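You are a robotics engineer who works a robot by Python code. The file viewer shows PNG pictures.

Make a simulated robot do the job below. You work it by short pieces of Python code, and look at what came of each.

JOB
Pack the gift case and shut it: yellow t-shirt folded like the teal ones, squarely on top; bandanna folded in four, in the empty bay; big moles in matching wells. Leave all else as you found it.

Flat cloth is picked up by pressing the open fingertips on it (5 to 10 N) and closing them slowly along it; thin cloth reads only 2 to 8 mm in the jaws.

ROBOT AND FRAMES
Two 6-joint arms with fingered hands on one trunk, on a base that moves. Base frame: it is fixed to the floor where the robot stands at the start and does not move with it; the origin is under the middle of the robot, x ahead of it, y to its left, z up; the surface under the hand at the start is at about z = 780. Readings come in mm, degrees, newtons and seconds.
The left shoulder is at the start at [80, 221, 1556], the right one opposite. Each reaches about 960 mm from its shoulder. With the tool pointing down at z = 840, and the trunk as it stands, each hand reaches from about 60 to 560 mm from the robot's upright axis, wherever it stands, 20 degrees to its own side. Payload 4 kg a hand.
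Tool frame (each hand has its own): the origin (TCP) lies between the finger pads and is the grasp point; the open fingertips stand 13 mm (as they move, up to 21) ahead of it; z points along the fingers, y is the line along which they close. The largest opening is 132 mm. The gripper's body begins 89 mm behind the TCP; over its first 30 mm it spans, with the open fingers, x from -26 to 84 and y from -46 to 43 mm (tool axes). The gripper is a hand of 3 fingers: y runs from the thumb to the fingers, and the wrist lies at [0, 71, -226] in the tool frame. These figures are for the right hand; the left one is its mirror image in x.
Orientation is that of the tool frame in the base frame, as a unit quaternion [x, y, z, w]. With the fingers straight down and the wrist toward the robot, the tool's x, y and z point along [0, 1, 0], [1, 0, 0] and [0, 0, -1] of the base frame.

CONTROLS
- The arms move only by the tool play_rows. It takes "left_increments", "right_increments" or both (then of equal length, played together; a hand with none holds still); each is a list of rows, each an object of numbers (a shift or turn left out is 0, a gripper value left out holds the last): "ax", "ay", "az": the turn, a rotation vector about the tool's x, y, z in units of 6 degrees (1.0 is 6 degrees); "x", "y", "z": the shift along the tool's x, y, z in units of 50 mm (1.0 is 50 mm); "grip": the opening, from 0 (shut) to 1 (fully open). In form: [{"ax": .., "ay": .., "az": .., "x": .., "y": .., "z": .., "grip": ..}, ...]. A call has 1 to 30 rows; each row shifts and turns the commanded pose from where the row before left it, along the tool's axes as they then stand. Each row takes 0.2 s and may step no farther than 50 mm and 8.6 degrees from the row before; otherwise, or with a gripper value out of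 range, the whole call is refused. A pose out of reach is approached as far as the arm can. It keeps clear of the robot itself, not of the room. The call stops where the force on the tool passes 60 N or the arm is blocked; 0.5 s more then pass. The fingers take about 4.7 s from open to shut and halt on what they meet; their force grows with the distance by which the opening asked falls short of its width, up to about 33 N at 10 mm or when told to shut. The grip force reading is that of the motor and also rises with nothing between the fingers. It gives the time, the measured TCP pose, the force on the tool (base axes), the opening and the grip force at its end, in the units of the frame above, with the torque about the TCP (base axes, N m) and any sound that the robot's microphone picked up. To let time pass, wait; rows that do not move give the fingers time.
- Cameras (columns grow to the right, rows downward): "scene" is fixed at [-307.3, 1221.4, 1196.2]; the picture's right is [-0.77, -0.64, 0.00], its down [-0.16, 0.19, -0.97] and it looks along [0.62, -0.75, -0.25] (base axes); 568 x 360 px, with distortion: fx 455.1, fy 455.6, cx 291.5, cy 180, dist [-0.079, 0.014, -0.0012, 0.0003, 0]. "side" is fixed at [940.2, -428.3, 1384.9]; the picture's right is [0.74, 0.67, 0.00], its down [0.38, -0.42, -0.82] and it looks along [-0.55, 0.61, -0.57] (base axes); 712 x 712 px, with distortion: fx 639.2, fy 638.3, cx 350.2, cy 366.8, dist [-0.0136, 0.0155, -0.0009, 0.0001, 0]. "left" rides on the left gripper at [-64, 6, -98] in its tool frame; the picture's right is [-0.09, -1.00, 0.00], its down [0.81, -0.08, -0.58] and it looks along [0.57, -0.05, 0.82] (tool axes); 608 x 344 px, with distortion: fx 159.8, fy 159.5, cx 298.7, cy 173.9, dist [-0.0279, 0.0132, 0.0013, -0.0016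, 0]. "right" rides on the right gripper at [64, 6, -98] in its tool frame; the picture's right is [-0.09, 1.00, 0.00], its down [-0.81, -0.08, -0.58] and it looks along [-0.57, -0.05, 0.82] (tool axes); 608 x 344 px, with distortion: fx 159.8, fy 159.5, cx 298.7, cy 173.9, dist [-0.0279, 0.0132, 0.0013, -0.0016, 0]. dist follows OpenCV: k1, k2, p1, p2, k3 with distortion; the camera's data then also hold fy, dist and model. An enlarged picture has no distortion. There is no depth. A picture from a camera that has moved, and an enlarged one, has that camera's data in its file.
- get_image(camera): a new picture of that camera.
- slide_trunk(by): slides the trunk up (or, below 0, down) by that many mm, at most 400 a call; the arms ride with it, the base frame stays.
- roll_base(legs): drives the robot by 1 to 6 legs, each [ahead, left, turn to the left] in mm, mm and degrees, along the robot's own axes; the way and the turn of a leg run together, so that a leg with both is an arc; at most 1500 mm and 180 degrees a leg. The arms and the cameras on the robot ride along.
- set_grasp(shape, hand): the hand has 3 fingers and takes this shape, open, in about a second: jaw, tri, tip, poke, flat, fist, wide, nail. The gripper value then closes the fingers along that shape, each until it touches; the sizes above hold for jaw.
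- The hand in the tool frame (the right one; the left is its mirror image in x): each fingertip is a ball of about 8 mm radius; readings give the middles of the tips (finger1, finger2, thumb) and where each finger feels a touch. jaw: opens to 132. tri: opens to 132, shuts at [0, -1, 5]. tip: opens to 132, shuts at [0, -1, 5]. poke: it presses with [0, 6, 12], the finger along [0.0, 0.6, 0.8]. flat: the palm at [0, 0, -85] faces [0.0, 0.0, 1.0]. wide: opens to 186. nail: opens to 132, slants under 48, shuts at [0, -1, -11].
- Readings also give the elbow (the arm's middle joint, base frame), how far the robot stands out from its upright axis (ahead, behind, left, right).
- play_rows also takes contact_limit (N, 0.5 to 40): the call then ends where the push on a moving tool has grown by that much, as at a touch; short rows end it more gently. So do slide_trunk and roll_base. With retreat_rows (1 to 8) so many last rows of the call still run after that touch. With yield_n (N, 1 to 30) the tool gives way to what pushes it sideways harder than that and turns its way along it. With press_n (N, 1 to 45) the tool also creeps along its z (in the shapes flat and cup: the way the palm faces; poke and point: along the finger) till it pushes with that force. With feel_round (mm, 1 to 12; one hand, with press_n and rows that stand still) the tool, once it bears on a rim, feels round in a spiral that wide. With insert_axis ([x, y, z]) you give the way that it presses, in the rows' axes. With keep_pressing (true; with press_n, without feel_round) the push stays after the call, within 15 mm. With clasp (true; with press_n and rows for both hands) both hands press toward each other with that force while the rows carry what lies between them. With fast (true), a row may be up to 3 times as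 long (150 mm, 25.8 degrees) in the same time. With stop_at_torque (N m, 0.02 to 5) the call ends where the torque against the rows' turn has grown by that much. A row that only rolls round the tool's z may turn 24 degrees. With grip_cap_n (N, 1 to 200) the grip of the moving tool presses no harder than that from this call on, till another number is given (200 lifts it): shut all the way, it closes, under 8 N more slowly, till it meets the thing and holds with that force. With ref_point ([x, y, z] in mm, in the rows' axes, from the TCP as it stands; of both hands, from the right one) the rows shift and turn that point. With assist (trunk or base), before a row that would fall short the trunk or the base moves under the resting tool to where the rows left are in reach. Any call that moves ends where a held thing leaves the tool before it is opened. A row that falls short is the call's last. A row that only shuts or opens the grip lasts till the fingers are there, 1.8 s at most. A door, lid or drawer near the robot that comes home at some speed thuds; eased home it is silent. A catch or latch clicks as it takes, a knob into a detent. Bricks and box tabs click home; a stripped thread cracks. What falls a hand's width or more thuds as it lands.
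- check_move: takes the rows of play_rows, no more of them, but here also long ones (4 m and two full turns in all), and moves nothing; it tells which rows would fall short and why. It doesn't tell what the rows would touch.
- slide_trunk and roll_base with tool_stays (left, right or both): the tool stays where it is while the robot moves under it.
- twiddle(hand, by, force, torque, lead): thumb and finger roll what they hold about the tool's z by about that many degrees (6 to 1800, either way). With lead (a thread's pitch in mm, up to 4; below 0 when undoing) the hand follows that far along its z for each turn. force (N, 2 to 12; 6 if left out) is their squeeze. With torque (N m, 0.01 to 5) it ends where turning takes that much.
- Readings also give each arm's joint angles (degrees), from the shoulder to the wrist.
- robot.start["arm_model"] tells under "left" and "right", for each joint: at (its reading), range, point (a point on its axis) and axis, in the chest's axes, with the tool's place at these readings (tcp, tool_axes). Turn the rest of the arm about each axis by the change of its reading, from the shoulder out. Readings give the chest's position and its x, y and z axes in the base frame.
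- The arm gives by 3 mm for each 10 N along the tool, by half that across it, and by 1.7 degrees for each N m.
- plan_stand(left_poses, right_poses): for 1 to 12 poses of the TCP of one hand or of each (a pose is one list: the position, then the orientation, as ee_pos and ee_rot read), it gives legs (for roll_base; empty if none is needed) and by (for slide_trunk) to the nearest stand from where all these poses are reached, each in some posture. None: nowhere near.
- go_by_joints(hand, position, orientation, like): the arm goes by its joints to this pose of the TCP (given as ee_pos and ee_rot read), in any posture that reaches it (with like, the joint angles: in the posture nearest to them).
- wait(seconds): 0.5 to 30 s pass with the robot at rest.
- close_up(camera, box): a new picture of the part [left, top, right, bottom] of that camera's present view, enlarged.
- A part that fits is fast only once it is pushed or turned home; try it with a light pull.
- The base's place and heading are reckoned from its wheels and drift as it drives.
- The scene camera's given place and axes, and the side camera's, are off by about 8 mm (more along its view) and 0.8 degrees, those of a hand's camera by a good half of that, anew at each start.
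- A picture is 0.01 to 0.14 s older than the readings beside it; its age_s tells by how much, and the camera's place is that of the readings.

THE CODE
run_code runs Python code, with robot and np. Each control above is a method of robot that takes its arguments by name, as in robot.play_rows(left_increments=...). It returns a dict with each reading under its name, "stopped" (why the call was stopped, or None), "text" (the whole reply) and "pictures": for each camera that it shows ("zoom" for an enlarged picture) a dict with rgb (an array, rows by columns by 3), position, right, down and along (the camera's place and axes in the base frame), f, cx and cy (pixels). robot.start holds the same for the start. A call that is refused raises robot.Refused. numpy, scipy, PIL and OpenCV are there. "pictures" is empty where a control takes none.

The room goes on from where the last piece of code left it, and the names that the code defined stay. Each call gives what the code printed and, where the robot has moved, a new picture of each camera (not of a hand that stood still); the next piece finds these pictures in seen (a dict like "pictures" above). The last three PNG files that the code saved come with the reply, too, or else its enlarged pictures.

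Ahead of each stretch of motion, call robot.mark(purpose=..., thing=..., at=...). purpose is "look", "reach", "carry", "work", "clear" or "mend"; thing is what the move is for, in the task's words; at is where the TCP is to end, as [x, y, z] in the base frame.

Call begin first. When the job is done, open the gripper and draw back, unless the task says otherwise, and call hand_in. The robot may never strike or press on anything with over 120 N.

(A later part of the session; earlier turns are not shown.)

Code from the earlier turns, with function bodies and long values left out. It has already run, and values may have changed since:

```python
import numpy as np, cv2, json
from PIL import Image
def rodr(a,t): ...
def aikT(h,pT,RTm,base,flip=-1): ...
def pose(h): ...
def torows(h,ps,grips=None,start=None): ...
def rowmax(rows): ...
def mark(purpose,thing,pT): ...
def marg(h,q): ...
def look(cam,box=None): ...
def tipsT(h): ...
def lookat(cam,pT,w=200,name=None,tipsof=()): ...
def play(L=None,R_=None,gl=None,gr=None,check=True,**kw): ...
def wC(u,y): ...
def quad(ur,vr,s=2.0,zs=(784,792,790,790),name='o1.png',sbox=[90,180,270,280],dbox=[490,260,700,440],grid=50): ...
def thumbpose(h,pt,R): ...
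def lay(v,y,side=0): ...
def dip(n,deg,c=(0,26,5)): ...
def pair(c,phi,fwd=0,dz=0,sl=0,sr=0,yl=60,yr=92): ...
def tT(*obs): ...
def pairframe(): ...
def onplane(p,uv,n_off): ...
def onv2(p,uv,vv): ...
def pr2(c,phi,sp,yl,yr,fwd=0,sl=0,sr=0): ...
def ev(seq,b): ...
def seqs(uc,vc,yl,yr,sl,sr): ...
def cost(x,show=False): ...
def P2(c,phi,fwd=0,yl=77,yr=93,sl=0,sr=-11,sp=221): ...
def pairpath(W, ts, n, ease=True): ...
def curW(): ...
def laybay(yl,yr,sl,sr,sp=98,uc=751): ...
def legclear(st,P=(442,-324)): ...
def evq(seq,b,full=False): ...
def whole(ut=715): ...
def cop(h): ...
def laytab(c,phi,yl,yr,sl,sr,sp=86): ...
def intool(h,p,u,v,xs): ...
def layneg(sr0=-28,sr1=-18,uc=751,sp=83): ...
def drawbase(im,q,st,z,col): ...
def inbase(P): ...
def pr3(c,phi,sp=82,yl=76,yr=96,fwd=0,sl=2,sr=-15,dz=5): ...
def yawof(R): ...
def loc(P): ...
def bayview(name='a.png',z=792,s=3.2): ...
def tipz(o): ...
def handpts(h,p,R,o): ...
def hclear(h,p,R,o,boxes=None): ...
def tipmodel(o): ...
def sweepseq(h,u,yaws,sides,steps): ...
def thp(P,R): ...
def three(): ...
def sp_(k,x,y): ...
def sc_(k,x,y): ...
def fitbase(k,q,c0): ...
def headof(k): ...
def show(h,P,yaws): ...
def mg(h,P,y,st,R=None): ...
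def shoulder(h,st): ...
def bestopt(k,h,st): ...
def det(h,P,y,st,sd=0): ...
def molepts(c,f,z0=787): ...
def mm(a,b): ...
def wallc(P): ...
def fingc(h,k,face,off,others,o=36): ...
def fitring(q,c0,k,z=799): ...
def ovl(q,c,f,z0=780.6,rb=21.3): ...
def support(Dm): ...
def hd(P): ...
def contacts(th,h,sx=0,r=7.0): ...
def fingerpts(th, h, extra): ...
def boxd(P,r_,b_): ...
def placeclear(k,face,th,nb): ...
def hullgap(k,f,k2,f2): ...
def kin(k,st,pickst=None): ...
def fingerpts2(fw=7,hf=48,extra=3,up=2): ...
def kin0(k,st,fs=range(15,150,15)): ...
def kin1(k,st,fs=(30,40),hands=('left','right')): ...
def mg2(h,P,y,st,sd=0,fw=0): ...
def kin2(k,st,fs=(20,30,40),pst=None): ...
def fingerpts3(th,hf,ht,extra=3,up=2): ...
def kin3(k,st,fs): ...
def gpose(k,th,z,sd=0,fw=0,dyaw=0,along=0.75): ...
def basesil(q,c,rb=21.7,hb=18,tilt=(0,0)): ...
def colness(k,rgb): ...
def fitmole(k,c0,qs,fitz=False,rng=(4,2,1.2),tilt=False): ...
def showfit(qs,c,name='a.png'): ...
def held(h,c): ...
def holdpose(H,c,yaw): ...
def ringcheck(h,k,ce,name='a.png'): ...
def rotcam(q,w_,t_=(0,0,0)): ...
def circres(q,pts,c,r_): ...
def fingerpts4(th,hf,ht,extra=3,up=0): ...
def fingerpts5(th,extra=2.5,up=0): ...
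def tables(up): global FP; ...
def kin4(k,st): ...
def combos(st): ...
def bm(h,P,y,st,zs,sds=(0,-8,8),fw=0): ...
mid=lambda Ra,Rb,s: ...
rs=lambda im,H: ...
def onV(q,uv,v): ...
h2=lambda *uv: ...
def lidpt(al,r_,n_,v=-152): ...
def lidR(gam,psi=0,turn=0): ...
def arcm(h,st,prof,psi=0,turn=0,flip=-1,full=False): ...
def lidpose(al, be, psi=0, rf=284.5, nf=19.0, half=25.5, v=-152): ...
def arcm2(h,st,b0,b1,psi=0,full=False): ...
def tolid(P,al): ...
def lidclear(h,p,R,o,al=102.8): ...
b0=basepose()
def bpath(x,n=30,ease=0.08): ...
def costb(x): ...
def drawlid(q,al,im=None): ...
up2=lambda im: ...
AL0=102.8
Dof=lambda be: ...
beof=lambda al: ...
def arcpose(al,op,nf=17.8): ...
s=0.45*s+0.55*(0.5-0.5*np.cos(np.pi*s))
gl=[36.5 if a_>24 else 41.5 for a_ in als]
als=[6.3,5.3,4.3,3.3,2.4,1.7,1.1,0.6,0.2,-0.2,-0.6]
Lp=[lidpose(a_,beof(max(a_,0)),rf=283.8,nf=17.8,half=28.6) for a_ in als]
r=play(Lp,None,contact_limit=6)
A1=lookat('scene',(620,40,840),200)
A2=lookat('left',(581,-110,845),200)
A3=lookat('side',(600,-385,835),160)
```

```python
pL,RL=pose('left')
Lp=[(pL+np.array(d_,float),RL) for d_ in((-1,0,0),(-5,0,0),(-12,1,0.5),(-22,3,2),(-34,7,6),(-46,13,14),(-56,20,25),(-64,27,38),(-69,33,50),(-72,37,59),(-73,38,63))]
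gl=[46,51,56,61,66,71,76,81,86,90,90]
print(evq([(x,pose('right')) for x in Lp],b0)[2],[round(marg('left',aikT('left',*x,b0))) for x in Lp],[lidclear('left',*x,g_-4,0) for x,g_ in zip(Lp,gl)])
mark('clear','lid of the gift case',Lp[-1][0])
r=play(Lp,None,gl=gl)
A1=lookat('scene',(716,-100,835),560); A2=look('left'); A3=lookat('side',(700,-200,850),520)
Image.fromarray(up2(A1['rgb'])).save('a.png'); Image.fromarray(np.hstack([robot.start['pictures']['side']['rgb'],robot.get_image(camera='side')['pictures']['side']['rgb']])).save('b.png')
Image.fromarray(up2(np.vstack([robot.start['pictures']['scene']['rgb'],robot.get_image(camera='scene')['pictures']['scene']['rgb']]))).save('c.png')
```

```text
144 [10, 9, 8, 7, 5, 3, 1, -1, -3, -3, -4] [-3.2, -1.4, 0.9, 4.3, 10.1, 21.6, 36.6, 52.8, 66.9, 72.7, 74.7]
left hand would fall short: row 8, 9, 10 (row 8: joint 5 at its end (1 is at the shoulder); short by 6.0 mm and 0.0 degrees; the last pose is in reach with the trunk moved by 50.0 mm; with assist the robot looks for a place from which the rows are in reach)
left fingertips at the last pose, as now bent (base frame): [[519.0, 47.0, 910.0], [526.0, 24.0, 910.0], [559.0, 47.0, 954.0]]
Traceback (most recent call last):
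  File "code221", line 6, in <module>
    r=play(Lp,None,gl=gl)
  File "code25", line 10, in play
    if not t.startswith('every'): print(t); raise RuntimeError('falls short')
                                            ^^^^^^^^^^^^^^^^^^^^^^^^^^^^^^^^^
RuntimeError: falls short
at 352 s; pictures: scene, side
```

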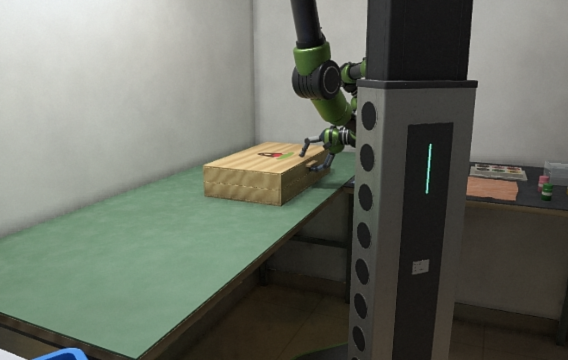

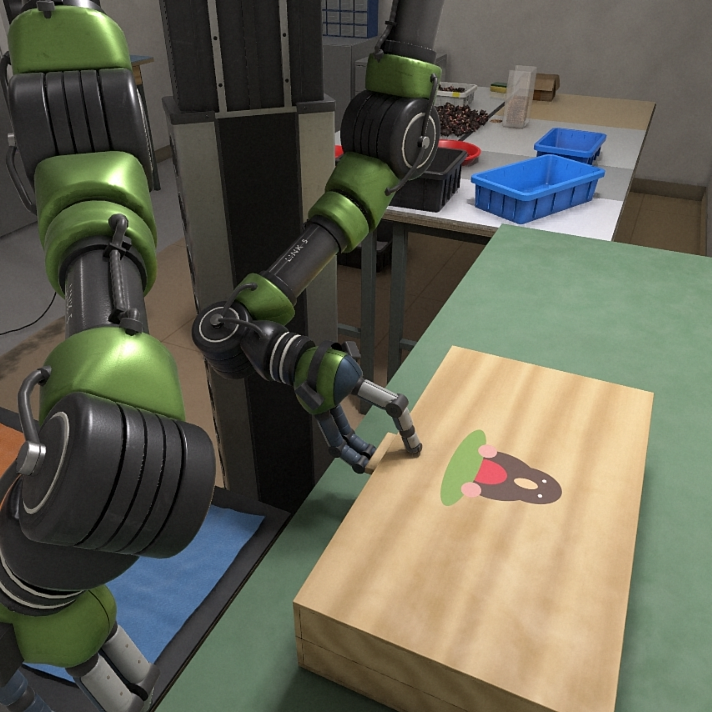

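```python
pL,RL=pose('left')
ds=((-1,0,0),(-5,0,0),(-12,1,0.5),(-22,2,2),(-33,4,6),(-44,7,14),(-53,11,26),(-60,15,41),(-64,18,56),(-66,20,68),(-67,21,74))
tl=(0,0,0.5,2,5,9,14,19,23,26,27)
Lp=[(pL+np.array(d_,float),rodr([0,1,0],np.radians(t_))@RL) for d_,t_ in zip(ds,tl)]
mg_=[round(marg('left',aikT('left',*x,b0))) for x in Lp]; lc=[lidclear('left',*x,g_-4,0) for x,g_ in zip(Lp,gl)]
print(np.round(Lp[-1][1][:,2],2),evq([(x,pose('right')) for x in Lp],b0)[2],mg_,lc)
assert min(mg_)>4 and min(lc[3:])>3
mark('clear','lid of the gift case',Lp[-1][0])
r=play(Lp,None,gl=gl)
A1=lookat('scene',(716,-100,835),560)
Image.fromarray(up2(A1['rgb'])).save('a.png'); Image.fromarray(np.hstack([robot.start['pictures']['side']['rgb'],robot.get_image(camera='side')['pictures']['side']['rgb']])).save('b.png')
Image.fromarray(up2(np.vstack([robot.start['pictures']['scene']['rgb'],robot.get_image(camera='scene')['pictures']['scene']['rgb']]))).save('c.png')
```

```text
[ 0.37  0.   -0.93] 61 [10, 9, 9, 8, 8, 8, 8, 8, 7, 7, 7] [-3.2, -1.4, 0.7, 3.2, 7.3, 14.8, 25.8, 38.8, 51.5, 61.4, 66.6]
t 354.6 stopped None {}
left T [ 517.3 -130.9  944.7] y [-0.93  0.   -0.37] z [ 0.37 -0.01 -0.93] F [-0.5, 0.5, -0.2] open 90.6 gf 0.1 tips [[-11.5, 53.5, 4.7], [12.3, 52.4, 5.2], [-0.1, -54.0, 4.0]] {}
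["left joints allow a turn about the tool's z of: [90.0, -10.0]"]
at 355 s; pictures: scene, left, side, a.png, b.png, c.png
```

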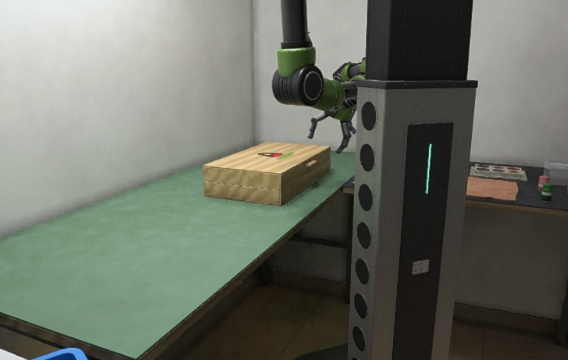

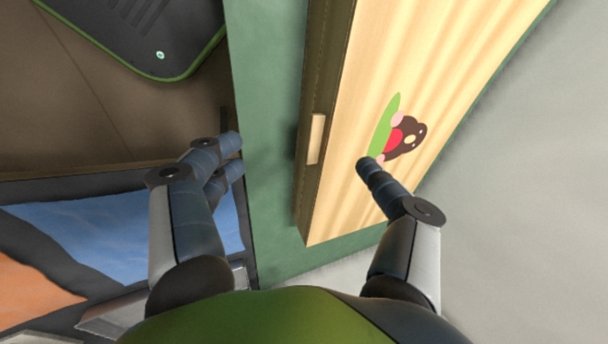

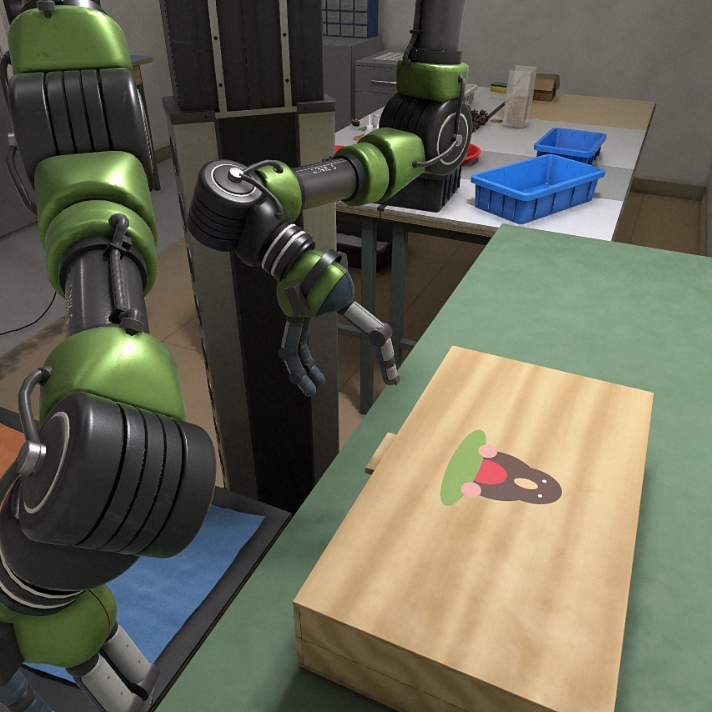

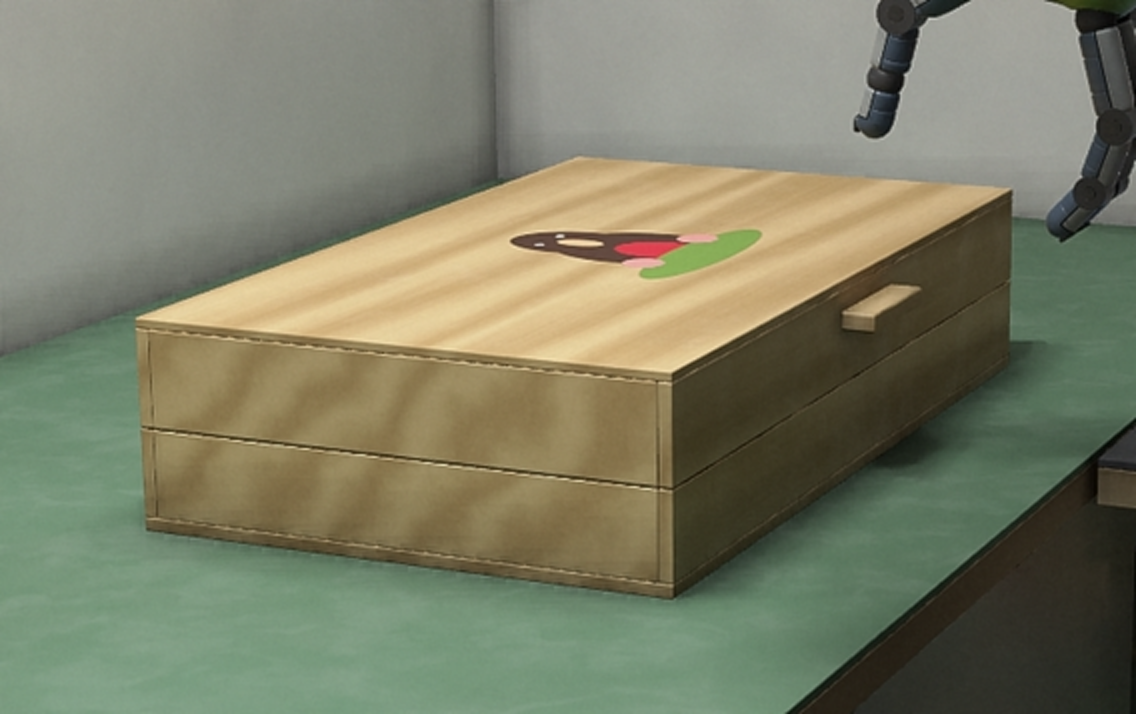

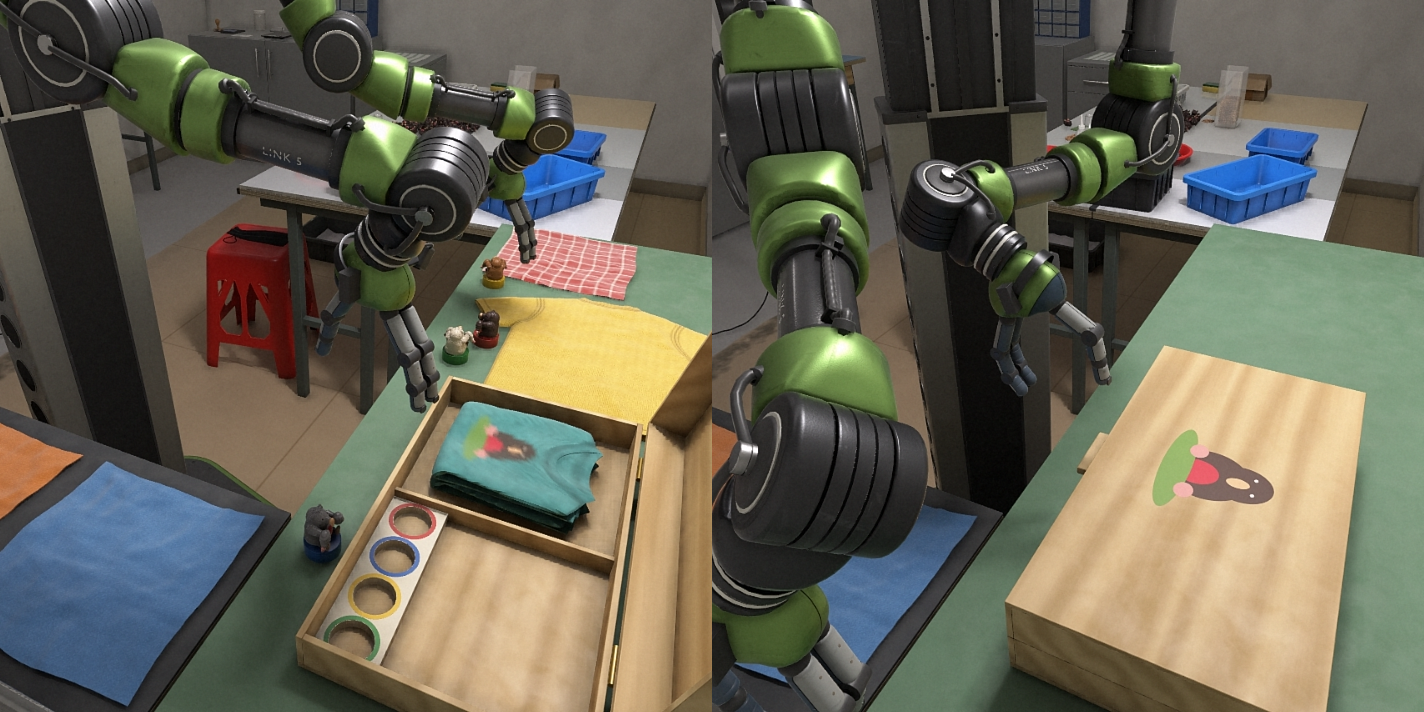

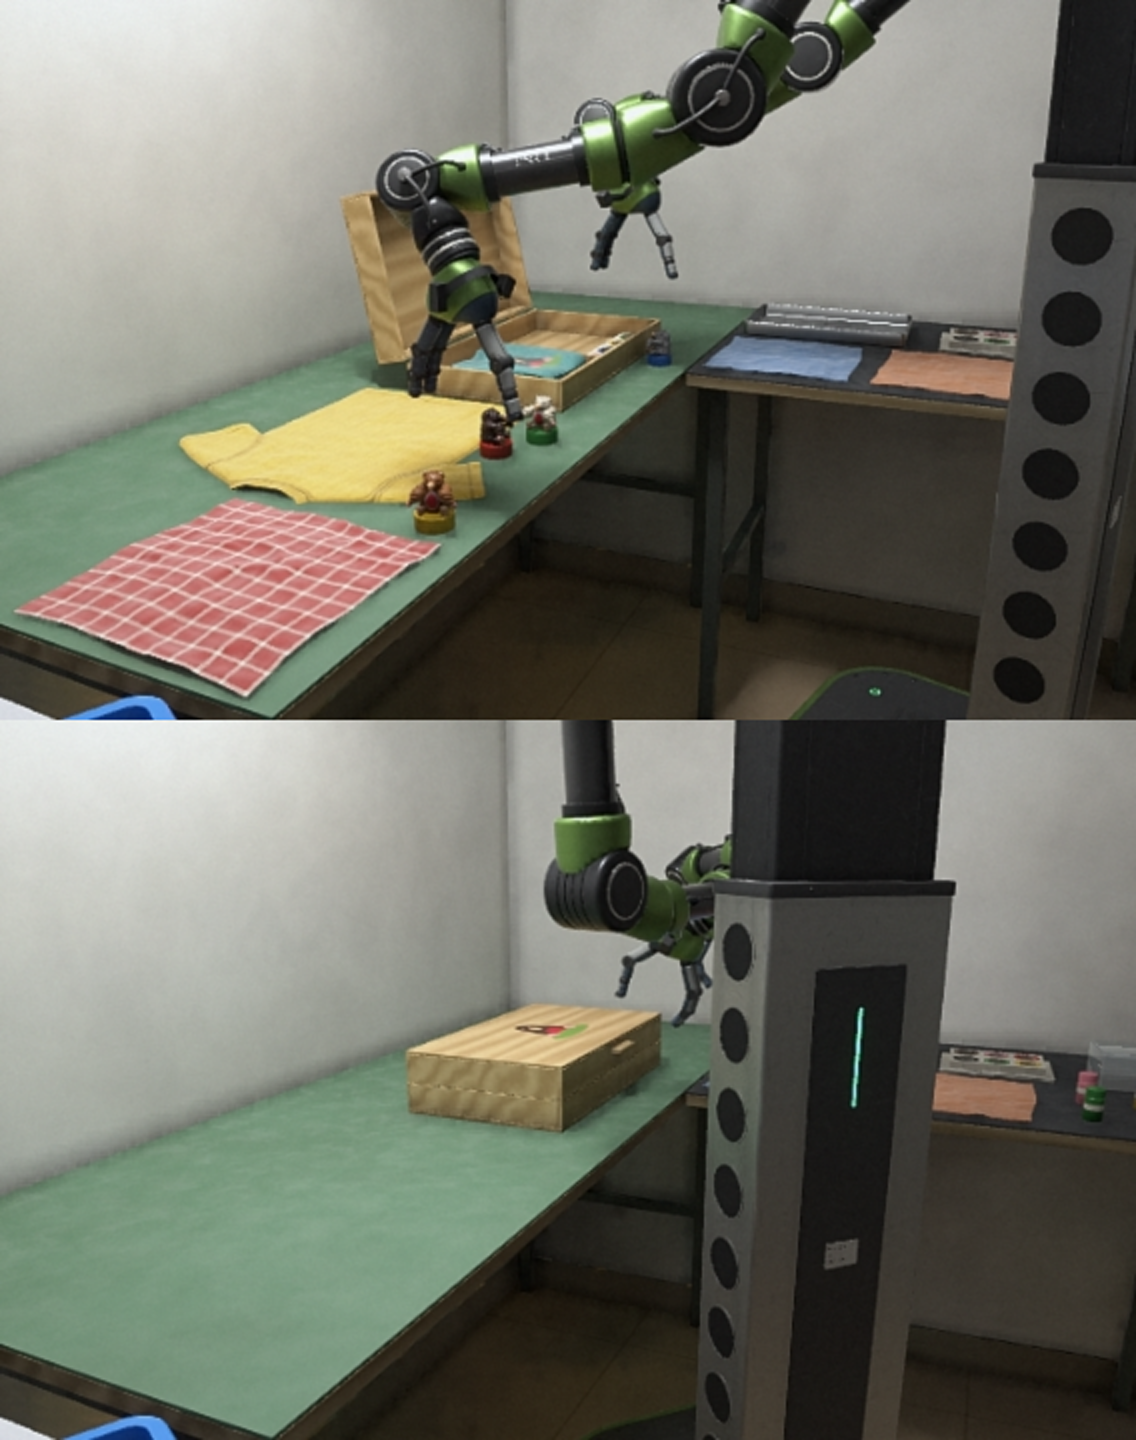

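Request:
hand_in()

```text
Handed in.
```

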